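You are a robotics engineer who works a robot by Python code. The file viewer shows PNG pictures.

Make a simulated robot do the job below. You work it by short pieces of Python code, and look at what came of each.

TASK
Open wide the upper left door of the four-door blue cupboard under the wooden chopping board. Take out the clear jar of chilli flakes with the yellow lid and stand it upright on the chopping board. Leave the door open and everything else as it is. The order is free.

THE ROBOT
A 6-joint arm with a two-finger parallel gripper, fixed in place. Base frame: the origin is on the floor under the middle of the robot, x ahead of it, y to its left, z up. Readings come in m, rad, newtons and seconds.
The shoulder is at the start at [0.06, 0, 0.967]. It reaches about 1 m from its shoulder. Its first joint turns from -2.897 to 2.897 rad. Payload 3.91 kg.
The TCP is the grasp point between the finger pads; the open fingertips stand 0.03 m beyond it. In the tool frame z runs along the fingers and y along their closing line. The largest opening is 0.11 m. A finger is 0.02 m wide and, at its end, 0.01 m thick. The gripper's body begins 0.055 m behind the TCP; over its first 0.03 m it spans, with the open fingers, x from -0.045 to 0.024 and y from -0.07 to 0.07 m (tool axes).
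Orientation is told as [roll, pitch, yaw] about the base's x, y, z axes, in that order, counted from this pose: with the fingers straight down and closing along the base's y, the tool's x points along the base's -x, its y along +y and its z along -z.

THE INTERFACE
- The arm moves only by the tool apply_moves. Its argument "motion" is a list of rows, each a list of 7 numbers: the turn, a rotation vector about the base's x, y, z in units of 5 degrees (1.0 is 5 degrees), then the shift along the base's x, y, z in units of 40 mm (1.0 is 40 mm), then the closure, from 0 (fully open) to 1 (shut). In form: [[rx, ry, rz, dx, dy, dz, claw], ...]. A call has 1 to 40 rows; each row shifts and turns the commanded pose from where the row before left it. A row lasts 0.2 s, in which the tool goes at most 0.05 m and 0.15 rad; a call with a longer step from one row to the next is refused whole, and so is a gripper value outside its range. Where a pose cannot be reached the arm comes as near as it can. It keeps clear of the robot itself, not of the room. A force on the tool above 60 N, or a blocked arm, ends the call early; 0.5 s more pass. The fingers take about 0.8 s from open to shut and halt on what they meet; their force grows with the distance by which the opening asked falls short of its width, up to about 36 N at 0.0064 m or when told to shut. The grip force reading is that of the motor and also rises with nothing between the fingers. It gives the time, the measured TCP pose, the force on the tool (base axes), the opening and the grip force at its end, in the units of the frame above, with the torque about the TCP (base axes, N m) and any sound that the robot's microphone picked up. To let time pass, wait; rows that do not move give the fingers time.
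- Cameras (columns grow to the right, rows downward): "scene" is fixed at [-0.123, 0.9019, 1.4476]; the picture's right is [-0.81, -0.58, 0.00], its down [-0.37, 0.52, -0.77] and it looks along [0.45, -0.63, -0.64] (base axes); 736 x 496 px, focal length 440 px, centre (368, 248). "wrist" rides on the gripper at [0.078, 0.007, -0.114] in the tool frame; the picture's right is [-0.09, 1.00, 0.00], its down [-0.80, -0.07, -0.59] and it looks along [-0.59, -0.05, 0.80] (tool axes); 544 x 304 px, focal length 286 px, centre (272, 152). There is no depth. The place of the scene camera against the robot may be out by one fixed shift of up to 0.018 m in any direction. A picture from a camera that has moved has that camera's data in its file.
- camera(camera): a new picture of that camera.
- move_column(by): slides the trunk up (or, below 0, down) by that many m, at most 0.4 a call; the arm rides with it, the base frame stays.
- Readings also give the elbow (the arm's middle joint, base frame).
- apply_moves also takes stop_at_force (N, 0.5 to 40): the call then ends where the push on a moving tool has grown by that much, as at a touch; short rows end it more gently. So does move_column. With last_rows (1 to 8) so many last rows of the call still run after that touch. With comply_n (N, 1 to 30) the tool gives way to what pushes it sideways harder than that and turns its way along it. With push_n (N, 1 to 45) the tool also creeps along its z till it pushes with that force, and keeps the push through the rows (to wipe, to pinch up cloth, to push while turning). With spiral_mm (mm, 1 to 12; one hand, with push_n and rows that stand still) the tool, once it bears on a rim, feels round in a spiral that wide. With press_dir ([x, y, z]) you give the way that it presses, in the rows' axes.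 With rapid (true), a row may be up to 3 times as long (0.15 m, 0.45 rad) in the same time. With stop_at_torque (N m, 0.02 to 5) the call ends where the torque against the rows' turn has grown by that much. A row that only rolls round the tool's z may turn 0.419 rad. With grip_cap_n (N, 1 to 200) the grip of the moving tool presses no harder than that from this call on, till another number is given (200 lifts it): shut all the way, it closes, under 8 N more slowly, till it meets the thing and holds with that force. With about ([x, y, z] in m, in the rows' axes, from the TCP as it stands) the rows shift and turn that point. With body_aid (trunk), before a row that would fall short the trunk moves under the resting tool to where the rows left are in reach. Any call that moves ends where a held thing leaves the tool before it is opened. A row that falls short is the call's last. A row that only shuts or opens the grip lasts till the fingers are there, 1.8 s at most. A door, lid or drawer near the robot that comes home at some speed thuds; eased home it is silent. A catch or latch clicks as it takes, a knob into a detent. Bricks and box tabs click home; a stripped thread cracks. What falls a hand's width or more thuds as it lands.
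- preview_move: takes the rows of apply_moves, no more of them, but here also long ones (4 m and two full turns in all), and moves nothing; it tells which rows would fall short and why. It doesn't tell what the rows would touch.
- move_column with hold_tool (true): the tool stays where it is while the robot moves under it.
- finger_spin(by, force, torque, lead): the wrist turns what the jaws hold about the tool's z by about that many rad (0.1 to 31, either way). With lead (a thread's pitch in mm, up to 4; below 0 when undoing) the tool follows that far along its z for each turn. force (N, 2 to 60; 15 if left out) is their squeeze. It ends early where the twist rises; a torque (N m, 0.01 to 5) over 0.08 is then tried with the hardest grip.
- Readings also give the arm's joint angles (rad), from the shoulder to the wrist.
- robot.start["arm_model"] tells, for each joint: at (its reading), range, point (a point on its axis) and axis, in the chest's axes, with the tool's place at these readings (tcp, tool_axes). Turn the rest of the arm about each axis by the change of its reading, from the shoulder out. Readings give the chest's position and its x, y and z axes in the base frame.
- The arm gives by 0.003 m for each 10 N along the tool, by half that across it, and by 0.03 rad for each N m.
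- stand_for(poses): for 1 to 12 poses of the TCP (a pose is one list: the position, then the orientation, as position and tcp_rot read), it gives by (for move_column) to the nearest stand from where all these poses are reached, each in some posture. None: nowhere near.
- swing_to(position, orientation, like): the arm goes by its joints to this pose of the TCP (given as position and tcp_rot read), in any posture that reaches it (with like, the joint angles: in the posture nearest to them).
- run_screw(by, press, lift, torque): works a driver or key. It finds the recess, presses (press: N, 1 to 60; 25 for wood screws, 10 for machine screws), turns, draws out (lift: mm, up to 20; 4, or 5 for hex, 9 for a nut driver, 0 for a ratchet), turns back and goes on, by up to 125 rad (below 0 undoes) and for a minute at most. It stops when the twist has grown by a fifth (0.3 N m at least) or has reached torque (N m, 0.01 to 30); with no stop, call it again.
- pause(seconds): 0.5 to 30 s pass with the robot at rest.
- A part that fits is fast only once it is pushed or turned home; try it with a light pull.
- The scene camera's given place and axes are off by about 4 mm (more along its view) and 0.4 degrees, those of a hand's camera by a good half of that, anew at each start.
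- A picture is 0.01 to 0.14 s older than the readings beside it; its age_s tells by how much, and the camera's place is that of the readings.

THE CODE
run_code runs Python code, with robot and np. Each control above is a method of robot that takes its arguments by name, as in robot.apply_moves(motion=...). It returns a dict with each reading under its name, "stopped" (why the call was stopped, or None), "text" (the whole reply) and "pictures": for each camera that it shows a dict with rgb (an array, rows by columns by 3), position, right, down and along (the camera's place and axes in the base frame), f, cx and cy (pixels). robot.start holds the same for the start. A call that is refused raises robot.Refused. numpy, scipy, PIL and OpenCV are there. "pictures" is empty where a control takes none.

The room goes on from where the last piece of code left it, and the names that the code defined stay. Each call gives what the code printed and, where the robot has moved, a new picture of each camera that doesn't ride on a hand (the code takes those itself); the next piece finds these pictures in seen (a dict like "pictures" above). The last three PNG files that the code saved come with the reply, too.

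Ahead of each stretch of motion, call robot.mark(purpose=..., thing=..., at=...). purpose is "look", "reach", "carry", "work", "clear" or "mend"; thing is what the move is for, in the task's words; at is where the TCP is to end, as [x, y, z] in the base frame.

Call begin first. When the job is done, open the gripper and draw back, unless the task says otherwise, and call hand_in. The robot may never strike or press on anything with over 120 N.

Request:
begin()

```text
The code runs in /workdir/runs/start0.
clock: 0.0
position: [0.4558, 0.0208, 1.1129]
tcp_rot: [0.0, -0.001, -0.001]
ft_force: [0.4, 0.8, 0.0]
torque: [0.04, 0.03, -0.02]
gripper_width: 0.1099
finger_force: 0.0
joint angles: [-0.218, 0.199, 0.0, 1.452, 0.0, 1.491, 0.218]
elbow: [0.0971, 0.0082, 1.3987]
trunk travel left (down, up): [-0.382, 0.158]
chest position: [-0.0003, 0.0005, 0.9679]
chest axes: [[1.0, -0.0002, -0.0005], [0.0002, 1.0, -0.0001], [0.0005, 0.0001, 1.0]]
at 0 s; pictures: scene
```

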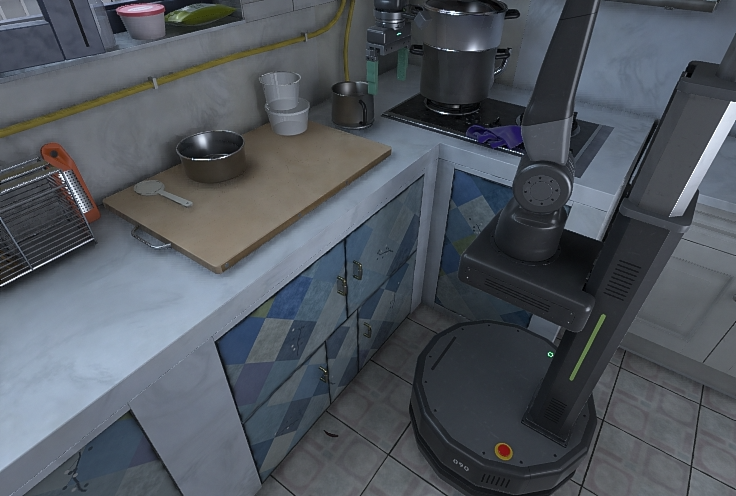

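```python
from PIL import Image
import json
print({k:v for k,v in robot.start.items() if k not in('pictures',)})
s=robot.camera(camera='scene'); w=robot.camera(camera='wrist')
S=s['pictures']['scene']; W=w['pictures']['wrist']
for P in (S,W): print({k:v for k,v in P.items() if k!='rgb'})
Image.fromarray(S['rgb']).resize((1472,992),Image.LANCZOS).save('s.png')
Image.fromarray(W['rgb']).resize((1088,608),Image.LANCZOS).save('w.png')
Image.fromarray(S['rgb']).crop((200,150,460,496)).resize((1040,1384),Image.LANCZOS).save('c.png')
```

```text
{'stopped': None, 'text': 'clock: 0.0\nposition: [0.4558, 0.0208, 1.1129]\ntcp_rot: [0.0, -0.001, -0.001]\nft_force: [0.4, 0.8, 0.0]\ntorque: [0.04, 0.03, -0.02]\ngripper_width: 0.1099\nfinger_force: 0.0\njoint angles: [-0.218, 0.199, 0.0, 1.452, 0.0, 1.491, 0.218]\nelbow: [0.0971, 0.0082, 1.3987]\ntrunk travel left (down, up): [-0.382, 0.158]\nchest position: [-0.0003, 0.0005, 0.9679]\nchest axes: [[1.0, -0.0002, -0.0005], [0.0002, 1.0, -0.0001], [0.0005, 0.0001, 1.0]]', 'clock': 0.0, 'position': [0.4558, 0.0208, 1.1129], 'tcp_rot': [0.0, -0.001, -0.001], 'ft_force': [0.4, 0.8, 0.0], 'torque': [0.04, 0.03, -0.02], 'gripper_width': 0.1099, 'finger_force': 0.0, 'joint angles': [-0.218, 0.199, 0.0, 1.452, 0.0, 1.491, 0.218], 'elbow': [0.0971, 0.0082, 1.3987], 'trunk travel left (down, up)': [-0.382, 0.158], 'chest position': [-0.0003, 0.0005, 0.9679], 'chest axes': [[1.0, -0.0002, -0.0005], [0.0002, 1.0, -0.0001], [0.0005, 0.0001, 1.0]], 'arm_model': {'at': [-0.21799, 0.19914, 0.0, 1.45264, 0.0, 1.48999, 0.21817], 'range': [[-2.86234, 2.86234], [-1.46608, 2.05949], [0.0, 0.0], [0.03491, 2.6529], [-2.86234, 2.86234], [-2.00713, 2.00713], [-3.00197, 3.00197]], 'point': [[0.0596, -0.0001, -0.1799], [0.0595, -0.0001, 0.0001], [0.0844, 0.0054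, 0.1266], [0.0945, 0.0076, 0.4316], [0.2027, 0.0316, 0.3725], [0.455, 0.0208, 0.3528], [0.455, 0.0208, 0.2828]], 'axis': [[0.0005, 0.0001, -1.0], [-0.2163, 0.9763, 0.0], [0.0, 0.0, 0.0], [-0.2163, 0.9763, 0.0], [0.9732, 0.2156, -0.0803], [-0.2163, 0.9763, 0.0], [0.0005, 0.0001, -1.0]], 'slides': [False, False, False, False, False, False, False], 'tcp': [0.4551, 0.0208, 0.1478], 'tool_axes': [[-1.0, 0.0002, -0.0005], [0.0002, 1.0, 0.0001], [0.0005, 0.0001, -1.0]]}}
{'position': array([-0.123 ,  0.9019,  1.4476]), 'right': array([-0.8126, -0.5829,  0.    ]), 'down': array([-0.3701,  0.516 , -0.7725]), 'along': array([ 0.4503, -0.6277, -0.635 ]), 'f': 440.5, 'cx': 368.0, 'cy': 248.0, 'age_s': 0.097}
{'position': array([0.3773, 0.0273, 1.2276]), 'right': array([8.890e-02, 9.961e-01, 8.000e-04]), 'down': array([ 0.8013, -0.072 ,  0.5939]), 'along': array([ 0.5917, -0.0522, -0.8045]), 'f': 286.1, 'cx': 272.0, 'cy': 152.0, 'age_s': 0.113}
at 0 s; pictures: s.png, w.png, c.png
```

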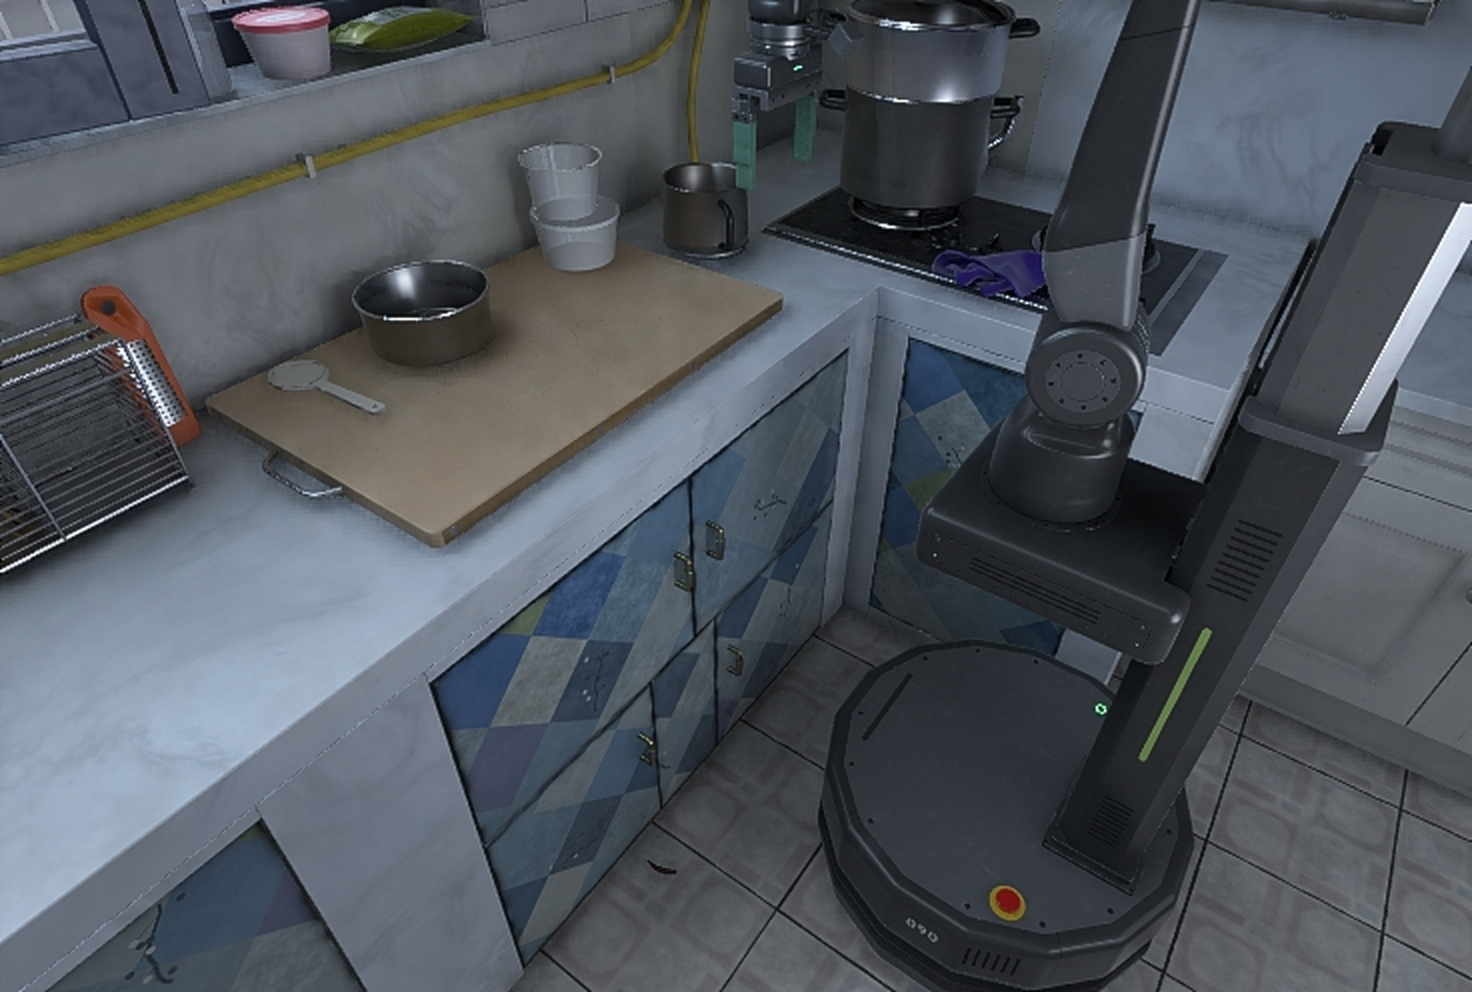

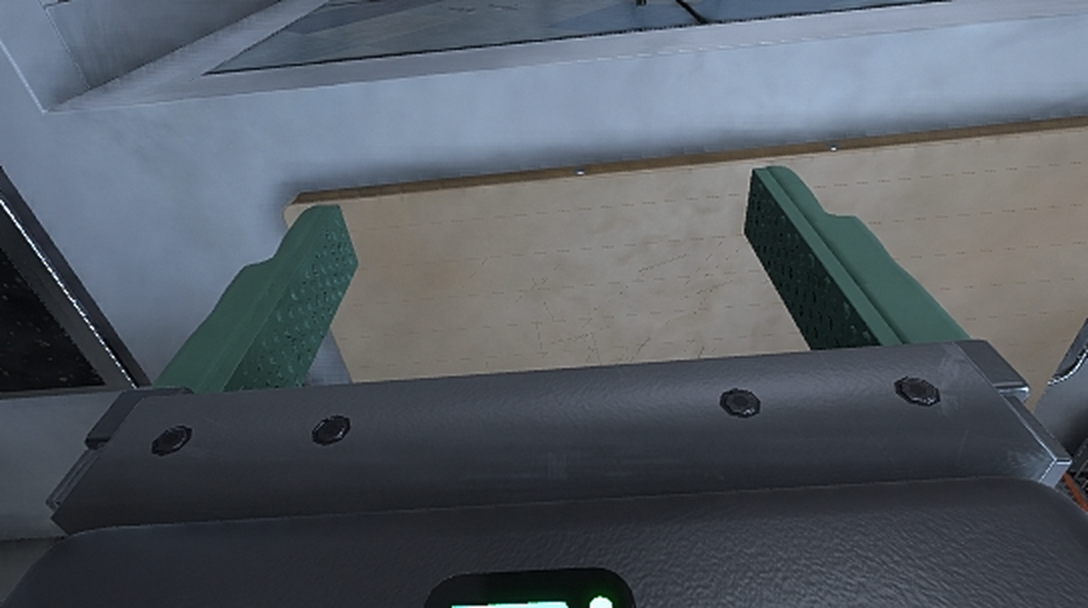

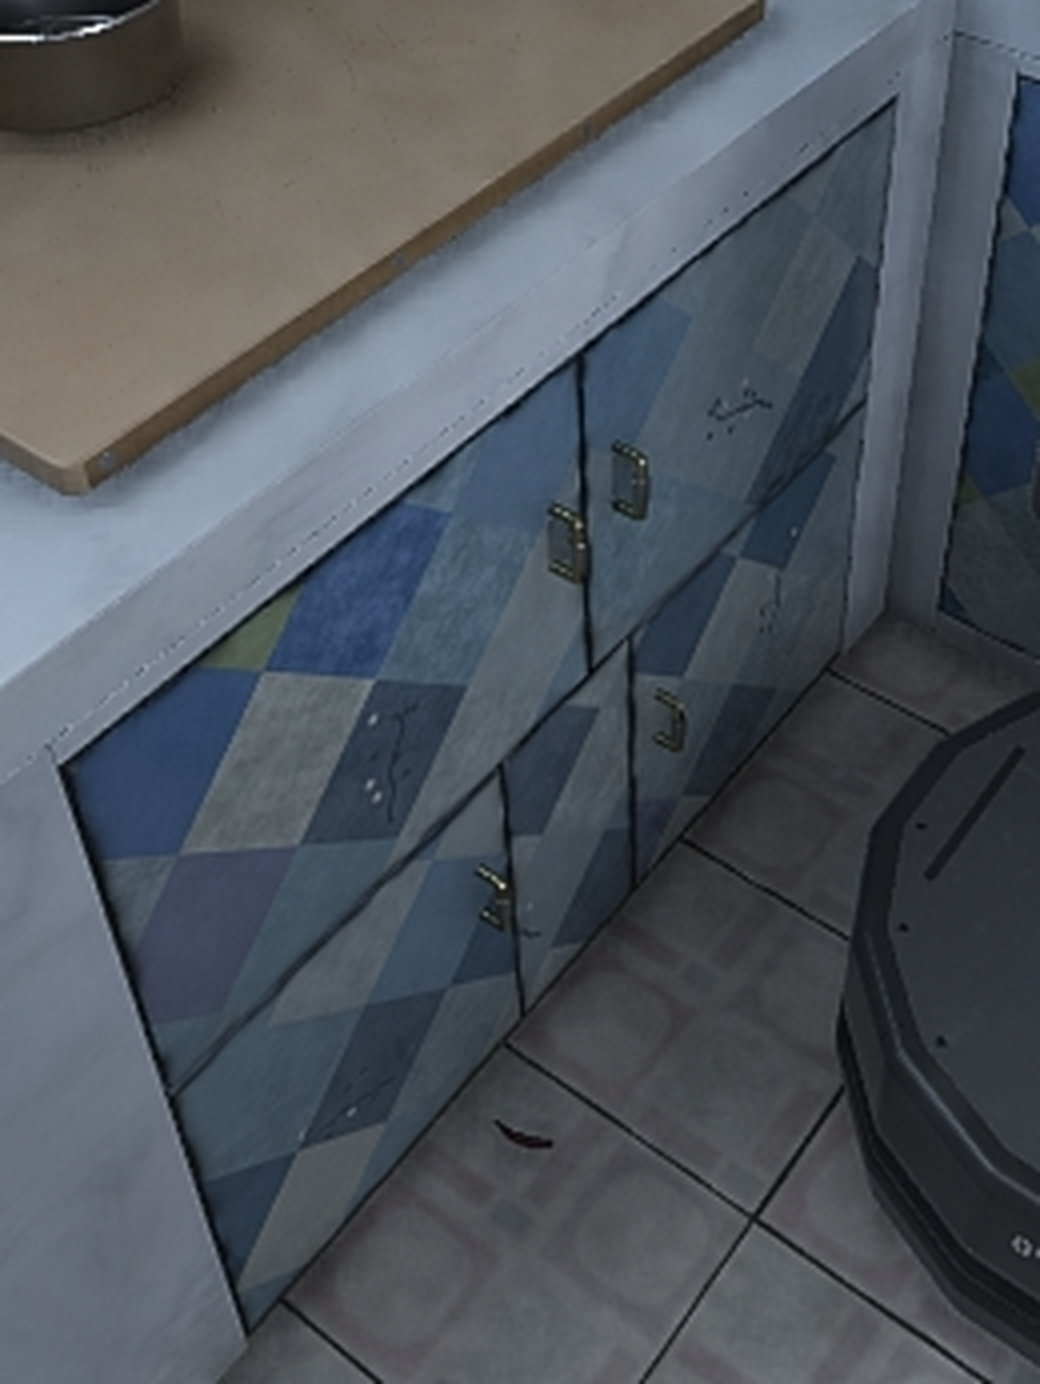

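```python
np.set_printoptions(precision=4,suppress=True,linewidth=150)
def ray(P,u,v):
    d=np.array(P['along'])+(u-P['cx'])/P['f']*np.array(P['right'])+(v-P['cy'])/P['f']*np.array(P['down'])
    return np.array(P['position']),d/np.linalg.norm(d)
def hit(P,u,v,ax,val):
    o,d=ray(P,u,v); return o+d*(val-o[ax])/d[ax]
def proj(P,p):
    q=np.array(p)-P['position']; z=q@P['along']
    return np.array([P['cx']+P['f']*(q@P['right'])/z,P['cy']+P['f']*(q@P['down'])/z])
def tri(obs):
    A=np.zeros((3,3));b=np.zeros(3)
    for P,u,v in obs:
        o,d=ray(P,u,v);M=np.eye(3)-np.outer(d,d);A+=M;b+=M@o
    p=np.linalg.solve(A,b)
    return p,[proj(P,p)-[u,v] for P,u,v in obs]
def crop(P,box,k,name,gain=1.0):
    im=np.clip(P['rgb'].astype(float)*gain,0,255).astype(np.uint8)
    Image.fromarray(im).crop(box).resize((int((box[2]-box[0])*k),int((box[3]-box[1])*k)),Image.BICUBIC).save(name)
S0,W0=S,W
c=lambda x,y:(200+x/4,150+y/4)
for p in [(247,1345),(508,1040),(686,838),(832,668),(885,610)]:
    print('floor',hit(S,*c(*p),2,0))
print('door top right corner',tri([(S,*c(896,98)),(W,204/2,74/2)]))
print('door top mid',tri([(S,*c(580,352)),(W,708/2,22/2)]))
print('counter corner',tri([(S,879/2,287/2),(W,46/2,112/2)]))
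print('board nail',tri([(S,*c(590,132)),(W,580/2,173/2)]))
print('board nail',tri([(S,*c(398,261)),(W,833/2,148/2)]))
crop(S,(320,240,380,310),16,'h.png',1.6)
crop(W,(280,0,400,40),10,'h2.png',1.4)
```

```text
floor [0.4904 0.6159 0.    ]
floor [0.491  0.2976 0.    ]
floor [0.4873 0.0274 0.    ]
floor [ 0.4869 -0.2466  0.    ]
floor [ 0.4839 -0.355   0.    ]
door top right corner (array([ 0.4932, -0.2925,  0.6818]), [array([ 0.903 , -0.0809]), array([1.5635, 1.372 ])])
door top mid (array([0.4867, 0.1587, 0.6943]), [array([0.5037, 0.1675]), array([0.3771, 0.8732])])
counter corner (array([ 0.4937, -0.3871,  0.76  ]), [array([ 0.8414, -0.2142]), array([2.1106, 1.224 ])])
board nail (array([0.5709, 0.0393, 0.7836]), [array([-0.5766, -0.2664]), array([-0.4932, -0.9651])])
board nail (array([0.5688, 0.2427, 0.7858]), [array([0.0879, 0.0616]), array([0.0795, 0.2103])])
at 0 s; pictures: h.png, h2.png
```

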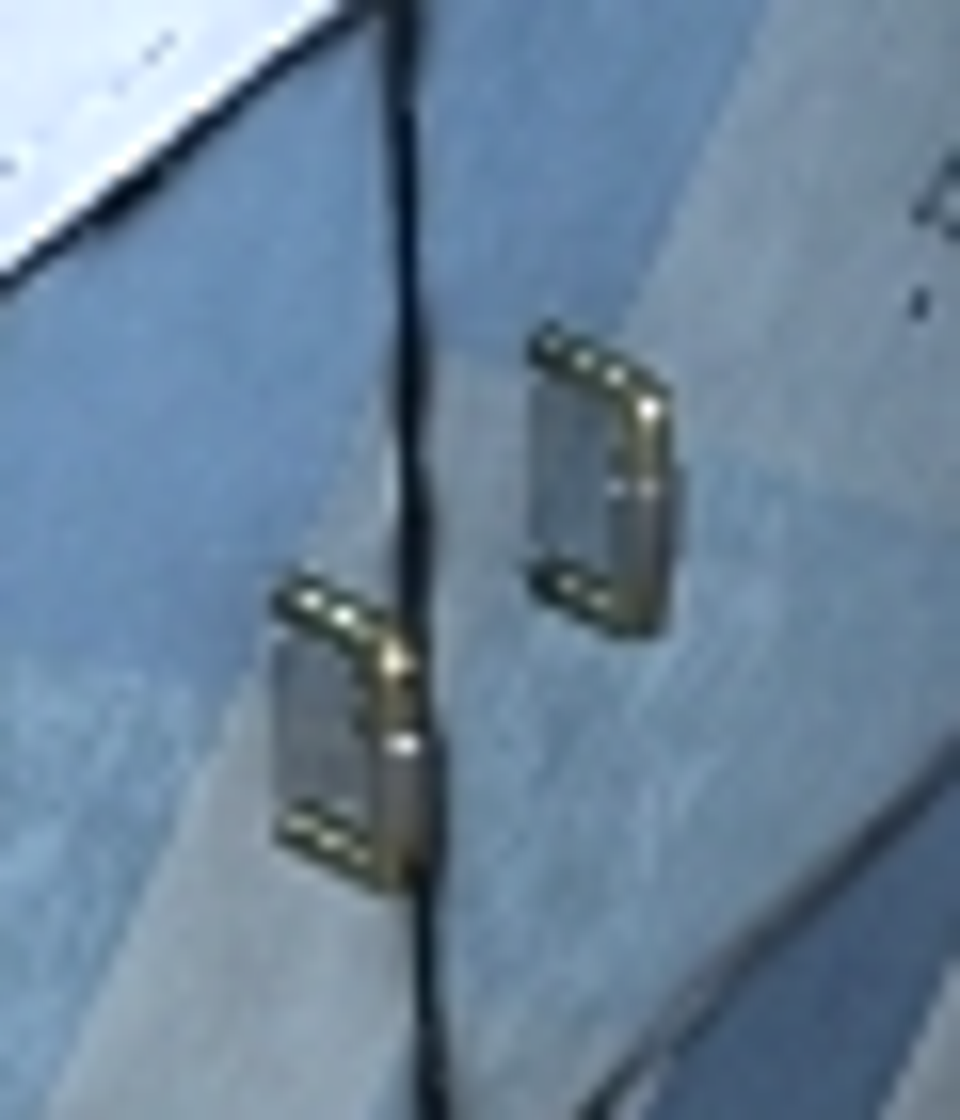

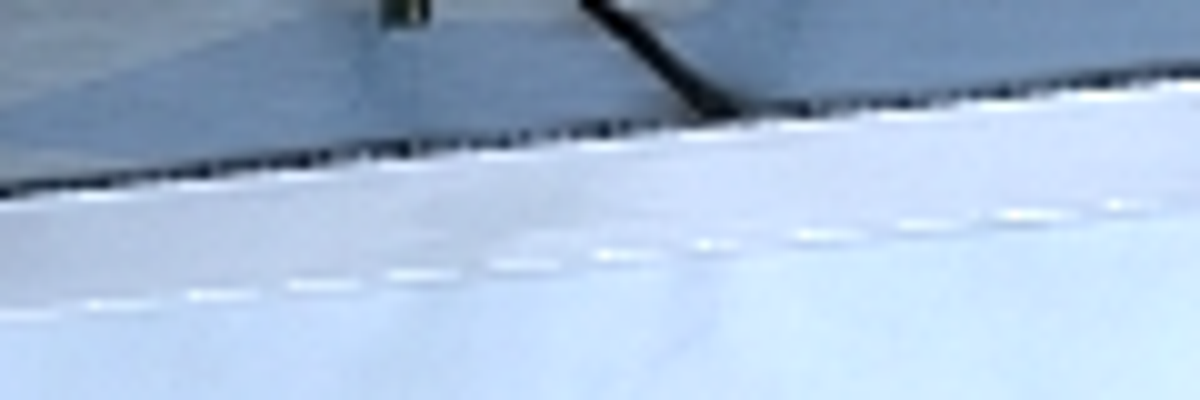

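```python
X=0.488
for n,p in dict(tl=(63,767),bl=(175,1098),tm=(580,352),bm=(591,673),tr=(896,98),br=(865,405)).items(): print(n,hit(S,*c(*p),0,X))
h=lambda x,y:(320+x/16,240+y/16)
for n,p in dict(Ltop=(288,590),Lbot=(288,822),Rtop=(542,340),Rbot=(542,580)).items(): print(n,hit(S,*h(*p),0,X))
y=hit(S,*h(288,590),0,X)[1]
print(hit(S,*h(398,650),1,y),hit(S,*h(400,875),1,y))
# board
for p in [(441,531),(783,297),(206,398),(620,243)]: print('board',hit(S,p[0]/2,p[1]/2,2,0.795))
for n,p in dict(pot=(428,335),spoon=(383,408),tub=(578,255)).items(): print(n,hit(S,p[0]/2,p[1]/2,2,0.795))
# robot carriage
for z in (0.72,0.75,0.78):
  print([hit(S,p[0]/2,p[1]/2,2,z) for p in [(922,510),(1180,615),(1000,430)]])
print(proj(S,[0.06,0,0.968])*2,proj(S,[0.06,0,0.788])*2,proj(S,[0.4558,0.0208+.06,1.0829])*2,proj(S,[0.4558,0.0208-.06,1.0829])*2)
crop(S,(340,0,440,110),10,'g.png',1.5)
crop(S,(400,0,736,496),3,'r.png',1.7)
```

```text
tl [0.488  0.6056 0.6989]
bl [0.488  0.6068 0.3612]
tm [0.488  0.1594 0.6948]
bm [0.488  0.1626 0.3668]
tr [ 0.488  -0.2759  0.6911]
br [ 0.488  -0.27    0.3558]
Ltop [0.488  0.1985 0.5773]
Lbot [0.488  0.2024 0.5216]
Rtop [0.488  0.1224 0.5831]
Rbot [0.488  0.1245 0.5235]
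[0.4629 0.1985 0.5764] [0.4649 0.1985 0.5182]
board [0.5708 0.498  0.795 ]
board [ 0.5722 -0.1969  0.795 ]
board [1.0422 0.5044 0.795 ]
board [ 0.9251 -0.2024  0.795 ]
pot [0.9369 0.2171 0.795 ]
spoon [0.8279 0.3805 0.795 ]
tub [ 0.951  -0.1214  0.795 ]
[array([0.1837, 0.0672, 0.72  ]), array([-0.1321,  0.0637,  0.72  ]), array([ 0.1727, -0.1584,  0.72  ])]
[array([0.1711, 0.1016, 0.75  ]), array([-0.1317,  0.0982,  0.75  ]), array([ 0.1605, -0.1147,  0.75  ])]
[array([0.1584, 0.136 , 0.78  ]), array([-0.1313,  0.1328,  0.78  ]), array([ 0.1483, -0.071 ,  0.78  ])]
[1084.5012  345.6798] [1047.1819  476.5474] [743.245  184.5874] [799.6453 155.8743]
at 0 s; pictures: g.png, r.png
```

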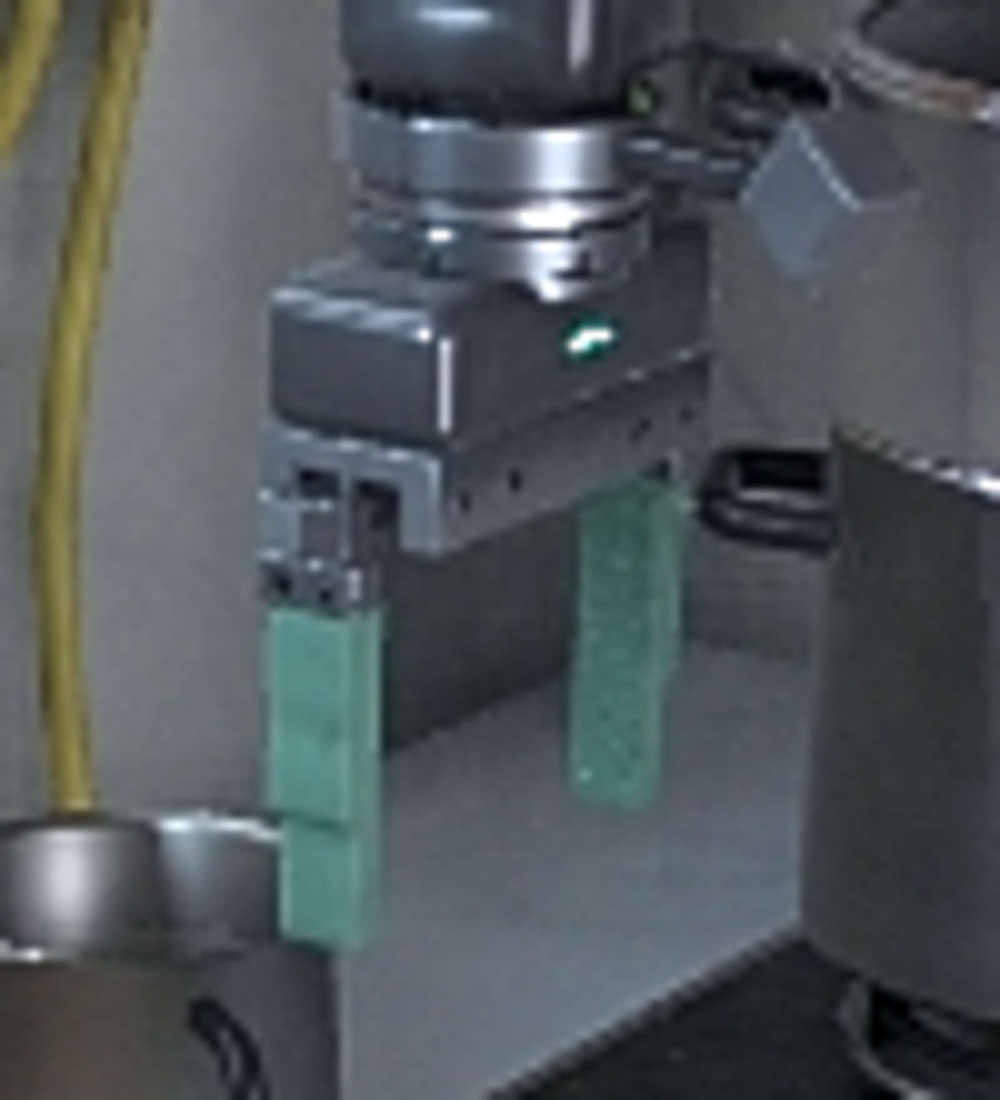

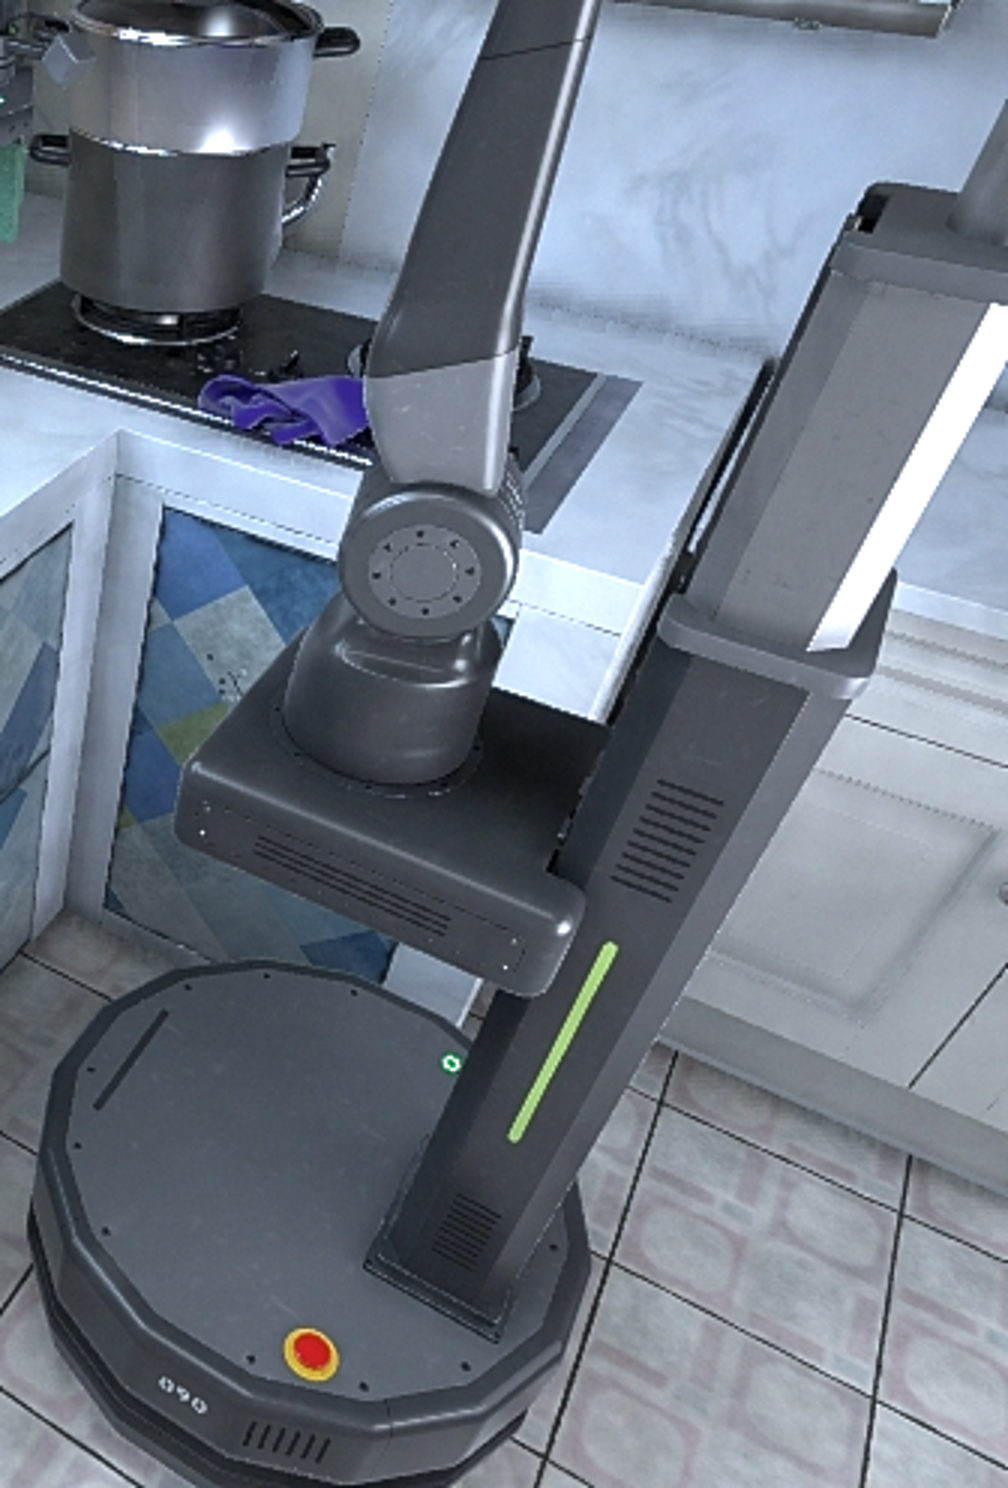

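```python
from scipy.spatial.transform import Rotation as Rot, Slerp
from scipy.optimize import least_squares
AM=robot.start['arm_model']; q0=np.array(AM['at']); PT=np.array(AM['point']); AX=np.array(AM['axis']); RG=np.array(AM['range'])
R0=np.diag([-1.,1,-1]); IDX=[0,1,3,4,5,6]
def fk(q,zc):
    R=np.eye(3);t=np.zeros(3);pts=[]
    for i in range(7):
        pts.append(R@PT[i]+t)
        if i==2: continue
        Ri=Rot.from_rotvec(AX[i]/np.linalg.norm(AX[i])*(q[i]-q0[i])).as_matrix()
        t=t+R@(PT[i]-Ri@PT[i]);R=R@Ri
    off=np.array([0,0,zc])
    return R@np.array(AM['tcp'])+t+off,R@np.array(AM['tool_axes']).T,np.array(pts)+off
def ik(p,R,zc,qi):
    def f(x):
        q=np.zeros(7);q[IDX]=x;pp,RR,_=fk(q,zc)
        return np.r_[pp-p,0.3*Rot.from_matrix(RR@R.T).as_rotvec()]
    r=least_squares(f,np.clip(np.array(qi)[IDX],RG[IDX,0]+1e-4,RG[IDX,1]-1e-4),bounds=(RG[IDX,0],RG[IDX,1]))
    q=np.zeros(7);q[IDX]=r.x
    return q,np.linalg.norm(r.fun)
def ori(a,psi): # a: tilt from straight down toward +x, psi: yaw (deg)
    return Rot.from_euler('xyz',[0,-a,psi],degrees=True).as_matrix()@R0
def rpy(R): return Rot.from_matrix(R@R0.T).as_euler('xyz')
def Rof(r): return Rot.from_euler('xyz',r['tcp_rot']).as_matrix()@R0
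Rz=lambda d:Rot.from_euler('z',d,degrees=True).as_matrix()
HG=np.array([0.488,0.606,0]); HB=np.array([0.463,0.2,0.553])
def doorpose(th,a,phi,beyond=0.014):
    b=HG+Rz(-th)@(HB-HG);R=ori(a,phi-th)
    return b-beyond*R[:,2],R
for zc in (0.75,0.82,0.9):
  for a,phi in ((35,0),(35,10),(45,20)):
    print(zc,a,phi);q=q0
    for th in (0,30,60,80,90,95,98):
        p,R=doorpose(th,a,phi);q,e=ik(p,R,zc,q);pts=fk(q,zc)[2]
        print('  ',th,q.round(2),round(e,4),'elb',pts[3].round(2),'fa',pts[4].round(2),'wr',pts[5].round(3))
```

```text
0.75 35 0
   0 [-0.48  0.8   0.    2.13 -2.47  0.43  2.91] 0.0 elb [0.3  0.12 1.09] fa [0.28 0.11 0.96] wr [0.337 0.2   0.732]
   30 [-1.39  0.8   0.    2.17 -1.02  0.69  2.88] 0.0 elb [0.11 0.27 1.09] fa [0.1  0.24 0.96] wr [0.155 0.33  0.732]
   60 [-1.69  0.98  0.    1.48 -0.24  1.27  2.87] 0.0 elb [0.02 0.33 1.03] fa [0.02 0.36 0.91] wr [0.061 0.533 0.732]
   80 [-1.65  1.22  0.    0.84 -0.05  1.69  3.  ] 0.0182 elb [0.03 0.39 0.94] fa [0.02 0.46 0.85] wr [0.07  0.685 0.733]
   90 [-1.6   1.42  0.    0.39  0.    1.95  3.  ] 0.0547 elb [0.05 0.42 0.87] fa [0.04 0.52 0.79] wr [0.099 0.757 0.732]
   95 [-1.58  1.49  0.    0.22  0.01  2.01  3.  ] 0.0764 elb [0.05 0.42 0.83] fa [0.05 0.53 0.77] wr [0.115 0.775 0.734]
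   98 [-1.57  1.51  0.    0.16  0.02  2.01  3.  ] 0.0921 elb [0.06 0.43 0.83] fa [0.06 0.54 0.76] wr [0.126 0.779 0.736]
0.75 35 10
   0 [-0.61  0.74  0.    1.89  1.37 -0.25 -1.  ] 0.0 elb [0.27 0.14 1.1 ] fa [0.28 0.15 0.98] wr [0.339 0.178 0.732]
   30 [-1.19  0.74  0.    1.94  2.12 -0.74 -0.73] 0.0 elb [0.15 0.24 1.1 ] fa [0.15 0.24 0.98] wr [0.145 0.31  0.732]
   60 [-1.49  0.95  0.    1.42  2.71 -1.27 -0.55] 0.0 elb [0.09 0.32 1.04] fa [0.09 0.36 0.93] wr [0.043 0.521 0.732]
   80 [-1.51  1.2   0.    0.83  2.86 -1.68 -0.37] 0.0155 elb [0.08 0.38 0.95] fa [0.09 0.46 0.86] wr [0.035 0.678 0.73 ]
   90 [-1.51  1.44  0.    0.31  2.86 -2.   -0.31] 0.0378 elb [0.09 0.42 0.86] fa [0.09 0.52 0.79] wr [0.046 0.764 0.727]
   95 [-1.5   1.48  0.    0.21  2.86 -2.01 -0.26] 0.0517 elb [0.09 0.42 0.84] fa [0.1  0.53 0.78] wr [0.054 0.775 0.73 ]
   98 [-1.49  1.5   0.    0.16  2.86 -2.01 -0.23] 0.0645 elb [0.09 0.42 0.83] fa [0.1  0.53 0.77] wr [0.06  0.781 0.731]
0.75 45 20
   0 [-0.71  0.83  0.    2.07  0.49 -0.57 -0.16] 0.0 elb [0.27 0.19 1.08] fa [0.26 0.17 0.95] wr [0.317 0.147 0.708]
   30 [-1.34  0.8   0.    1.97  1.86 -0.83 -0.5 ] 0.0 elb [0.12 0.27 1.08] fa [0.12 0.26 0.96] wr [0.111 0.294 0.708]
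   60 [-1.57  1.    0.    1.37  2.56 -1.38 -0.58] 0.0 elb [0.06 0.33 1.03] fa [0.06 0.38 0.91] wr [0.005 0.524 0.708]
   80 [-1.56  1.27  0.    0.72  2.76 -1.84 -0.5 ] 0.0 elb [0.06 0.4  0.92] fa [0.06 0.48 0.83] wr [0.006 0.694 0.708]
   90 [-1.53  1.42  0.    0.38  2.84 -2.01 -0.43] 0.022 elb [0.08 0.42 0.86] fa [0.08 0.52 0.79] wr [0.03  0.754 0.712]
   95 [-1.51  1.46  0.    0.3   2.86 -2.01 -0.38] 0.0489 elb [0.09 0.42 0.85] fa [0.09 0.52 0.78] wr [0.043 0.766 0.716]
   98 [-1.5   1.48  0.    0.25  2.86 -2.01 -0.36] 0.066 elb [0.09 0.42 0.84] fa [0.1  0.53 0.77] wr [0.051 0.771 0.717]
0.82 35 0
   0 [-0.69  0.96  0.    1.84  1.22 -0.4  -0.59] 0.0 elb [0.31 0.21 1.11] fa [0.3  0.2  0.98] wr [0.337 0.2   0.732]
   30 [-1.19  0.96  0.    1.85  2.12 -0.73 -0.51] 0.0 elb [0.18 0.3  1.11] fa [0.18 0.29 0.98] wr [0.155 0.33  0.732]
   60 [-1.45  1.1   0.    1.36  2.77 -1.21 -0.41] 0.0 elb [0.1  0.36 1.06] fa [0.11 0.39 0.94] wr [0.061 0.533 0.732]
   80 [-1.5   1.33  0.    0.78  2.86 -1.63 -0.22] 0.0433 elb [0.09 0.4  0.97] fa [0.09 0.48 0.87] wr [0.046 0.683 0.727]
   90 [-1.49  1.59  0.    0.18  2.86 -2.01 -0.18] 0.0666 elb [0.09 0.43 0.86] fa [0.1  0.53 0.79] wr [0.057 0.773 0.724]
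   95 [-1.48  1.63  0.    0.08  2.86 -2.01 -0.12] 0.079 elb [0.1  0.43 0.85] fa [0.11 0.54 0.78] wr [0.064 0.782 0.729]
   98 [-1.48  1.64  0.    0.03  2.86 -2.01 -0.09] 0.0898 elb [0.1  0.43 0.84] fa [0.11 0.54 0.78] wr [0.069 0.786 0.733]
0.82 35 10
   0 [-0.7   0.97  0.    1.9   0.85 -0.39 -0.37] 0.0 elb [0.31 0.21 1.11] fa [0.3  0.2  0.98] wr [0.339 0.178 0.732]
   30 [-1.22  0.96  0.    1.89  1.96 -0.67 -0.48] 0.0 elb [0.17 0.3  1.11] fa [0.16 0.29 0.98] wr [0.145 0.31  0.732]
   60 [-1.49  1.09  0.    1.39  2.69 -1.17 -0.49] 0.0 elb [0.09 0.36 1.06] fa [0.09 0.39 0.94] wr [0.043 0.521 0.732]
   80 [-1.51  1.32  0.    0.8   2.86 -1.59 -0.34] 0.0161 elb [0.08 0.4  0.98] fa [0.09 0.47 0.87] wr [0.035 0.677 0.73 ]
   90 [-1.51  1.55  0.    0.27  2.86 -1.94 -0.29] 0.0402 elb [0.09 0.43 0.88] fa [0.09 0.53 0.8 ] wr [0.045 0.764 0.726]
   95 [-1.5   1.63  0.    0.08  2.86 -2.01 -0.26] 0.0504 elb [0.09 0.43 0.85] fa [0.1  0.54 0.78] wr [0.054 0.782 0.729]
   98 [-1.49  1.64  0.    0.03  2.86 -2.01 -0.22] 0.0623 elb [0.09 0.43 0.84] fa [0.1  0.54 0.78] wr [0.06  0.786 0.733]
0.82 45 20
   0 [-0.72  1.07  0.    2.04  0.39 -0.75 -0.02] 0.0 elb [0.32 0.23 1.07] fa [0.29 0.2  0.95] wr [0.317 0.147 0.708]
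   30 [-1.36  1.03  0.    1.92  1.72 -0.8  -0.26] 0.0 elb [0.13 0.34 1.08] fa [0.12 0.31 0.96] wr [0.111 0.294 0.708]
   60 [-1.57  1.14  0.    1.33  2.54 -1.29 -0.51] 0.0 elb [0.06 0.37 1.04] fa [0.06 0.4  0.92] wr [0.005 0.524 0.708]
   80 [-1.56  1.39  0.    0.68  2.77 -1.76 -0.47] 0.0 elb [0.06 0.41 0.95] fa [0.06 0.49 0.85] wr [0.006 0.694 0.708]
   90 [-1.53  1.57  0.    0.26  2.84 -2.01 -0.42] 0.0135 elb [0.08 0.43 0.87] fa [0.08 0.53 0.79] wr [0.029 0.763 0.711]
   95 [-1.51  1.6   0.    0.18  2.86 -2.01 -0.38] 0.0417 elb [0.09 0.43 0.86] fa [0.09 0.53 0.79] wr [0.043 0.772 0.718]
   98 [-1.5   1.62  0.    0.13  2.86 -2.01 -0.35] 0.0597 elb [0.09 0.43 0.85] fa [0.1  0.54 0.78] wr [0.05  0.777 0.721]
0.9 35 0
   0 [-0.74  1.2   0.    1.78  0.94 -0.5  -0.23] 0.0 elb [0.34 0.26 1.1 ] fa [0.32 0.24 0.98] wr [0.337 0.2   0.732]
   30 [-1.21  1.19  0.    1.76  1.99 -0.67 -0.31] 0.0 elb [0.19 0.36 1.11] fa [0.18 0.33 0.98] wr [0.155 0.33  0.732]
   60 [-1.45  1.27  0.    1.29  2.75 -1.12 -0.37] 0.0 elb [0.11 0.39 1.07] fa [0.11 0.41 0.95] wr [0.061 0.533 0.732]
   80 [-1.5   1.48  0.    0.71  2.86 -1.55 -0.2 ] 0.0435 elb [0.09 0.42 0.99] fa [0.09 0.49 0.88] wr [0.046 0.681 0.728]
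   90 [-1.49  1.76  0.    0.03  2.86 -1.99 -0.17] 0.0671 elb [0.09 0.43 0.87] fa [0.1  0.53 0.79] wr [0.057 0.77  0.723]
   95 [-1.49  1.74  0.    0.03  2.86 -1.95 -0.11] 0.0827 elb [0.1  0.43 0.88] fa [0.11 0.53 0.8 ] wr [0.063 0.773 0.735]
   98 [-1.48  1.74  0.    0.03  2.86 -1.93 -0.07] 0.096 elb [0.1  0.43 0.88] fa [0.11 0.53 0.81] wr [0.067 0.774 0.741]
0.9 35 10
   0 [-0.73  1.21  0.    1.85  0.63 -0.54 -0.09] 0.0 elb [0.35 0.26 1.1 ] fa [0.32 0.23 0.98] wr [0.339 0.178 0.732]
   30 [-1.25  1.19  0.    1.8   1.8  -0.63 -0.25] 0.0 elb [0.18 0.36 1.11] fa [0.17 0.33 0.98] wr [0.145 0.31  0.732]
   60 [-1.49  1.26  0.    1.32  2.67 -1.07 -0.44] 0.0 elb [0.09 0.39 1.08] fa [0.09 0.41 0.96] wr [0.043 0.521 0.732]
   80 [-1.51  1.46  0.    0.73  2.86 -1.52 -0.32] 0.016 elb [0.08 0.42 1.  ] fa [0.09 0.49 0.89] wr [0.035 0.677 0.73 ]
   90 [-1.51  1.76  0.    0.03  2.86 -1.97 -0.3 ] 0.0408 elb [0.09 0.43 0.87] fa [0.09 0.53 0.79] wr [0.045 0.77  0.723]
   95 [-1.5   1.74  0.    0.03  2.86 -1.94 -0.24] 0.0549 elb [0.09 0.43 0.88] fa [0.1  0.53 0.8 ] wr [0.053 0.773 0.734]
   98 [-1.49  1.74  0.    0.03  2.86 -1.92 -0.2 ] 0.0698 elb [0.09 0.43 0.88] fa [0.1  0.53 0.81] wr [0.058 0.774 0.741]
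0.9 45 20
   0 [-0.73  1.32  0.    1.94  0.34 -0.89  0.05] 0.0 elb [0.36 0.27 1.06] fa [0.31 0.23 0.95] wr [0.317 0.147 0.708]
   30 [-1.39  1.28  0.    1.82  1.61 -0.79 -0.06] 0.0 elb [0.13 0.39 1.07] fa [0.12 0.35 0.96] wr [0.111 0.294 0.708]
   60 [-1.57  1.31  0.    1.26  2.53 -1.22 -0.46] 0.0 elb [0.06 0.4  1.06] fa [0.06 0.42 0.93] wr [0.005 0.524 0.708]
   80 [-1.56  1.54  0.    0.59  2.77 -1.71 -0.45] 0.0 elb [0.06 0.43 0.96] fa [0.06 0.5  0.86] wr [0.006 0.694 0.708]
   90 [-1.53  1.75  0.    0.08  2.84 -2.01 -0.42] 0.0121 elb [0.08 0.43 0.87] fa [0.08 0.53 0.79] wr [0.029 0.764 0.712]
   95 [-1.51  1.76  0.    0.03  2.86 -2.01 -0.37] 0.042 elb [0.09 0.43 0.87] fa [0.09 0.53 0.79] wr [0.043 0.77  0.723]
   98 [-1.5   1.75  0.    0.03  2.86 -2.01 -0.34] 0.0624 elb [0.09 0.43 0.87] fa [0.1  0.53 0.8 ] wr [0.05  0.772 0.731]
at 0 s; pictures: none, as the robot has not moved
```

```python
def boxpts(x,y,z,n=(4,9,3)):
    g=np.meshgrid(np.linspace(*x,n[0]),np.linspace(*y,n[1]),np.linspace(*z,n[2]));return np.stack([a.ravel() for a in g],1)
def parts(q,zc,w):
    p,R,pts=fk(q,zc);T=lambda a:a@R.T+p
    seg=lambda a,b,n=12:np.linspace(a,b,n)
    return dict(fing=(T(np.r_[boxpts((-.01,.01),(w/2,w/2+.01),(0,.03),(2,2,4)),boxpts((-.01,.01),(-w/2-.01,-w/2),(0,.03),(2,2,4)),boxpts((-.01,.01),(w/2,w/2+.016),(-.055,0),(2,2,6)),boxpts((-.01,.01),(-w/2-.016,-w/2),(-.055,0),(2,2,6))]),0),
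      body=(T(boxpts((-.045,.024),(-.07,.07),(-.11,-.055),(4,21,4))),0),cam=(T(np.array([[.078,.007,-.12]])),.025),
      wrist=(seg(pts[5],p-.12*R[:,2],5),.05),fore=(seg(pts[4],pts[5]),.045),elb=(seg(pts[3],pts[4],4),.06),upper=(seg(pts[1],pts[3]),.06))
def sdbox(P,lo,hi):
    c_=(np.array(lo)+hi)/2;hh=(np.array(hi)-lo)/2;d=np.abs(P-c_)-hh
    return np.linalg.norm(np.maximum(d,0),axis=1)+np.minimum(d.max(1),0)
def sddoor(P,th):
    L=(P-HG)@Rz(-th);return sdbox(L,[0,-.447,.36],[.02,0,.697])
def sdcab(P): return sdbox(P,[.488,-.4,0],[1.1,1.5,.765])
def clear(q,zc,w,f): return {k:round(float(f(P).min()-r),3) for k,(P,r) in parts(q,zc,w).items()}
for zc in (0.8,):
  for a,ph0,ph1 in ((45,20,55),(45,20,65),(40,20,50),(50,25,65)):
    print(zc,a,ph0,ph1);q=np.array([-.7,1,0,2,.4,-.7,0])
    for th in (0,20,40,60,80,90,93,95,97):
        phi=np.interp(th,[40,95],[ph0,ph1])
        p,R=doorpose(th,a,phi,0.017);q,e=ik(p,R,zc,q)
        print('  ',th,q.round(2),round(e,4),clear(q,zc,.012,lambda P:np.minimum(sddoor(P,th),sdcab(P))))
```

```text
0.8 45 20 55
   0 [-0.72  1.    0.    2.06  0.41 -0.71 -0.05] 0.0 {'fing': 0.004, 'body': 0.019, 'cam': 0.145, 'wrist': 0.066, 'fore': 0.128, 'elb': 0.222, 'upper': 0.28}
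   20 [-1.2   0.98  0.    2.05  1.31 -0.75 -0.15] 0.0 {'fing': 0.004, 'body': 0.029, 'cam': 0.145, 'wrist': 0.066, 'fore': 0.128, 'elb': 0.264, 'upper': 0.258}
   40 [-1.47  0.97  0.    1.79  2.13 -0.94 -0.46] 0.0 {'fing': 0.004, 'body': 0.029, 'cam': 0.145, 'wrist': 0.066, 'fore': 0.127, 'elb': 0.229, 'upper': 0.224}
   60 [-1.62  1.07  0.    1.42  2.43 -1.22 -0.6 ] 0.0 {'fing': 0.003, 'body': 0.018, 'cam': 0.136, 'wrist': 0.057, 'fore': 0.105, 'elb': 0.18, 'upper': 0.242}
   80 [-1.65  1.27  0.    0.86  2.56 -1.57 -0.72] 0.0 {'fing': 0.002, 'body': 0.008, 'cam': 0.125, 'wrist': 0.047, 'fore': 0.067, 'elb': 0.121, 'upper': 0.241}
   90 [-1.63  1.44  0.    0.46  2.57 -1.79 -0.81] 0.0 {'fing': 0.002, 'body': 0.004, 'cam': 0.12, 'wrist': 0.042, 'fore': 0.04, 'elb': 0.086, 'upper': 0.208}
   93 [-1.63  1.51  0.    0.3   2.56 -1.87 -0.85] 0.0 {'fing': 0.002, 'body': 0.002, 'cam': 0.118, 'wrist': 0.04, 'fore': 0.031, 'elb': 0.075, 'upper': 0.198}
   95 [-1.62  1.56  0.    0.17  2.55 -1.94 -0.89] 0.0 {'fing': 0.003, 'body': 0.002, 'cam': 0.117, 'wrist': 0.039, 'fore': 0.022, 'elb': 0.067, 'upper': 0.19}
   97 [-1.61  1.62  0.    0.03  2.55 -2.01 -0.91] 0.0047 {'fing': -0.0, 'body': -0.002, 'cam': 0.114, 'wrist': 0.035, 'fore': 0.013, 'elb': 0.062, 'upper': 0.185}
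0.8 45 20 65
   0 [-0.72  1.    0.    2.06  0.41 -0.71 -0.05] 0.0 {'fing': 0.004, 'body': 0.019, 'cam': 0.145, 'wrist': 0.066, 'fore': 0.128, 'elb': 0.222, 'upper': 0.28}
   20 [-1.2   0.98  0.    2.05  1.31 -0.75 -0.15] 0.0 {'fing': 0.004, 'body': 0.029, 'cam': 0.145, 'wrist': 0.066, 'fore': 0.128, 'elb': 0.264, 'upper': 0.258}
   40 [-1.47  0.97  0.    1.79  2.13 -0.94 -0.46] 0.0 {'fing': 0.004, 'body': 0.029, 'cam': 0.145, 'wrist': 0.066, 'fore': 0.127, 'elb': 0.229, 'upper': 0.224}
   60 [-1.63  1.06  0.    1.44  2.4  -1.19 -0.61] 0.0 {'fing': 0.002, 'body': 0.015, 'cam': 0.133, 'wrist': 0.054, 'fore': 0.104, 'elb': 0.184, 'upper': 0.245}
   80 [-1.67  1.25  0.    0.92  2.5  -1.49 -0.77] 0.0 {'fing': 0.002, 'body': 0.003, 'cam': 0.119, 'wrist': 0.041, 'fore': 0.07, 'elb': 0.133, 'upper': 0.253}
   90 [-1.66  1.39  0.    0.57  2.51 -1.67 -0.88] 0.0 {'fing': 0.003, 'body': -0.002, 'cam': 0.112, 'wrist': 0.034, 'fore': 0.051, 'elb': 0.106, 'upper': 0.229}
   93 [-1.65  1.45  0.    0.43  2.51 -1.74 -0.92] 0.0 {'fing': 0.003, 'body': -0.004, 'cam': 0.11, 'wrist': 0.032, 'fore': 0.044, 'elb': 0.099, 'upper': 0.221}
   95 [-1.65  1.49  0.    0.33  2.5  -1.78 -0.96] 0.0 {'fing': 0.004, 'body': -0.005, 'cam': 0.109, 'wrist': 0.031, 'fore': 0.039, 'elb': 0.093, 'upper': 0.217}
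   97 [-1.64  1.55  0.    0.19  2.5  -1.86 -0.99] 0.0 {'fing': 0.004, 'body': -0.005, 'cam': 0.109, 'wrist': 0.031, 'fore': 0.03, 'elb': 0.083, 'upper': 0.207}
0.8 40 20 50
   0 [-0.7   0.95  0.    2.03  0.44 -0.54 -0.11] 0.0 {'fing': 0.004, 'body': 0.012, 'cam': 0.141, 'wrist': 0.058, 'fore': 0.114, 'elb': 0.231, 'upper': 0.291}
   20 [-1.14  0.93  0.    2.04  1.34 -0.64 -0.26] 0.0 {'fing': 0.004, 'body': 0.021, 'cam': 0.141, 'wrist': 0.058, 'fore': 0.116, 'elb': 0.267, 'upper': 0.261}
   40 [-1.43  0.94  0.    1.81  2.16 -0.85 -0.52] 0.0 {'fing': 0.004, 'body': 0.021, 'cam': 0.141, 'wrist': 0.058, 'fore': 0.116, 'elb': 0.234, 'upper': 0.226}
   60 [-1.59  1.04  0.    1.44  2.49 -1.15 -0.62] 0.0 {'fing': 0.003, 'body': 0.012, 'cam': 0.133, 'wrist': 0.051, 'fore': 0.099, 'elb': 0.188, 'upper': 0.248}
   80 [-1.62  1.25  0.    0.89  2.63 -1.52 -0.69] 0.0 {'fing': 0.002, 'body': 0.004, 'cam': 0.124, 'wrist': 0.042, 'fore': 0.066, 'elb': 0.13, 'upper': 0.251}
   90 [-1.6   1.41  0.    0.49  2.66 -1.75 -0.75] 0.0 {'fing': 0.002, 'body': 0.001, 'cam': 0.12, 'wrist': 0.038, 'fore': 0.041, 'elb': 0.096, 'upper': 0.218}
   93 [-1.6   1.48  0.    0.34  2.66 -1.83 -0.78] 0.0 {'fing': 0.002, 'body': 0.0, 'cam': 0.118, 'wrist': 0.037, 'fore': 0.031, 'elb': 0.084, 'upper': 0.206}
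   95 [-1.59  1.54  0.    0.21  2.65 -1.9  -0.8 ] 0.0 {'fing': 0.002, 'body': -0.0, 'cam': 0.118, 'wrist': 0.036, 'fore': 0.023, 'elb': 0.074, 'upper': 0.198}
   97 [-1.59  1.61  0.    0.03  2.65 -2.   -0.83] 0.001 {'fing': 0.002, 'body': -0.001, 'cam': 0.117, 'wrist': 0.035, 'fore': 0.012, 'elb': 0.062, 'upper': 0.186}
0.8 50 25 65
   0 [-0.7   1.06  0.    2.11  0.26 -0.9   0.01] 0.0 {'fing': 0.003, 'body': 0.019, 'cam': 0.144, 'wrist': 0.07, 'fore': 0.134, 'elb': 0.207, 'upper': 0.26}
   20 [-1.26  1.06  0.    2.09  1.17 -0.88  0.01] 0.0 {'fing': 0.003, 'body': 0.032, 'cam': 0.144, 'wrist': 0.07, 'fore': 0.137, 'elb': 0.259, 'upper': 0.254}
   40 [-1.53  1.01  0.    1.8   2.03 -0.99 -0.4 ] 0.0 {'fing': 0.003, 'body': 0.032, 'cam': 0.144, 'wrist': 0.07, 'fore': 0.135, 'elb': 0.228, 'upper': 0.222}
   60 [-1.67  1.09  0.    1.42  2.33 -1.25 -0.59] 0.0 {'fing': 0.002, 'body': 0.019, 'cam': 0.133, 'wrist': 0.059, 'fore': 0.109, 'elb': 0.178, 'upper': 0.24}
   80 [-1.69  1.28  0.    0.88  2.44 -1.56 -0.77] 0.0 {'fing': 0.002, 'body': 0.008, 'cam': 0.121, 'wrist': 0.047, 'fore': 0.072, 'elb': 0.123, 'upper': 0.241}
   90 [-1.68  1.43  0.    0.51  2.45 -1.75 -0.89] 0.0 {'fing': 0.003, 'body': 0.002, 'cam': 0.115, 'wrist': 0.041, 'fore': 0.05, 'elb': 0.093, 'upper': 0.214}
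   93 [-1.67  1.49  0.    0.36  2.44 -1.82 -0.94] 0.0 {'fing': 0.003, 'body': 0.001, 'cam': 0.113, 'wrist': 0.039, 'fore': 0.043, 'elb': 0.085, 'upper': 0.206}
   95 [-1.67  1.54  0.    0.25  2.43 -1.87 -0.98] 0.0 {'fing': 0.004, 'body': 0.001, 'cam': 0.112, 'wrist': 0.038, 'fore': 0.036, 'elb': 0.079, 'upper': 0.201}
   97 [-1.66  1.61  0.    0.08  2.42 -1.96 -1.03] 0.0 {'fing': 0.004, 'body': 0.001, 'cam': 0.112, 'wrist': 0.038, 'fore': 0.027, 'elb': 0.068, 'upper': 0.191}
at 0 s; pictures: none, as the robot has not moved
```

```python
zc=0.80
pg,Rg=doorpose(0,45,20,0.017+0.065)
qg,e=ik(pg,Rg,zc,np.array([-.7,1,0,2,.4,-.7,0]));print(pg,qg,e,rpy(Rg))
for s in np.linspace(0,1,11):
    q=q0+(qg-q0)*s;p,R,pts=fk(q,zc)
    print(round(s,1),p.round(3),np.degrees(rpy(R)).round(0),clear(q,zc,.11-.07*s,sdcab))
print(robot.stand_for(poses=[list(map(float,np.r_[doorpose(t,45,ph,0.017)[0],rpy(doorpose(t,45,ph)[1])])) for t,ph in((0,20),(30,20),(60,25),(90,50))]))
```

```text
[0.4085 0.1802 0.611 ] [-0.7844  0.8497  0.      2.2012  0.4788 -0.7033 -0.0591] 5.262758454870531e-14 [-0.     -0.7854  0.3491]
0.0 [0.455 0.021 0.948] [ 0. -0. -0.] {'fing': 0.155, 'body': 0.238, 'cam': 0.297, 'wrist': 0.255, 'fore': 0.344, 'elb': 0.437, 'upper': 0.37}
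0.1 [0.479 0.06  0.894] [ 3. -4.  4.] {'fing': 0.095, 'body': 0.179, 'cam': 0.236, 'wrist': 0.199, 'fore': 0.289, 'elb': 0.413, 'upper': 0.369}
0.2 [0.492 0.098 0.842] [ 7. -8.  7.] {'fing': 0.04, 'body': 0.121, 'cam': 0.18, 'wrist': 0.145, 'fore': 0.235, 'elb': 0.391, 'upper': 0.367}
0.3 [0.497 0.133 0.794] [  9. -12.   9.] {'fing': -0.011, 'body': 0.067, 'cam': 0.132, 'wrist': 0.095, 'fore': 0.183, 'elb': 0.37, 'upper': 0.363}
0.4 [0.495 0.161 0.75 ] [ 11. -16.  10.] {'fing': -0.035, 'body': 0.022, 'cam': 0.099, 'wrist': 0.05, 'fore': 0.138, 'elb': 0.352, 'upper': 0.359}
0.5 [0.487 0.183 0.71 ] [ 12. -21.  10.] {'fing': -0.029, 'body': -0.01, 'cam': 0.09, 'wrist': 0.017, 'fore': 0.102, 'elb': 0.335, 'upper': 0.353}
0.6 [0.474 0.197 0.676] [ 12. -25.  11.] {'fing': -0.018, 'body': -0.025, 'cam': 0.104, 'wrist': 0.01, 'fore': 0.084, 'elb': 0.32, 'upper': 0.347}
0.7 [0.459 0.203 0.649] [ 11. -30.  11.] {'fing': -0.005, 'body': -0.006, 'cam': 0.125, 'wrist': 0.031, 'fore': 0.087, 'elb': 0.308, 'upper': 0.341}
0.8 [0.442 0.201 0.628] [  9. -35.  13.] {'fing': 0.011, 'body': 0.016, 'cam': 0.147, 'wrist': 0.057, 'fore': 0.108, 'elb': 0.298, 'upper': 0.334}
0.9 [0.425 0.193 0.615] [  6. -40.  15.] {'fing': 0.027, 'body': 0.039, 'cam': 0.168, 'wrist': 0.083, 'fore': 0.138, 'elb': 0.291, 'upper': 0.327}
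1.0 [0.409 0.18  0.611] [  0. -45.  20.] {'fing': 0.043, 'body': 0.062, 'cam': 0.188, 'wrist': 0.109, 'fore': 0.171, 'elb': 0.286, 'upper': 0.32}
{'stopped': None, 'text': 'by: -0.2', 'by': -0.2, 'pictures': {}}
at 0 s; pictures: scene
```

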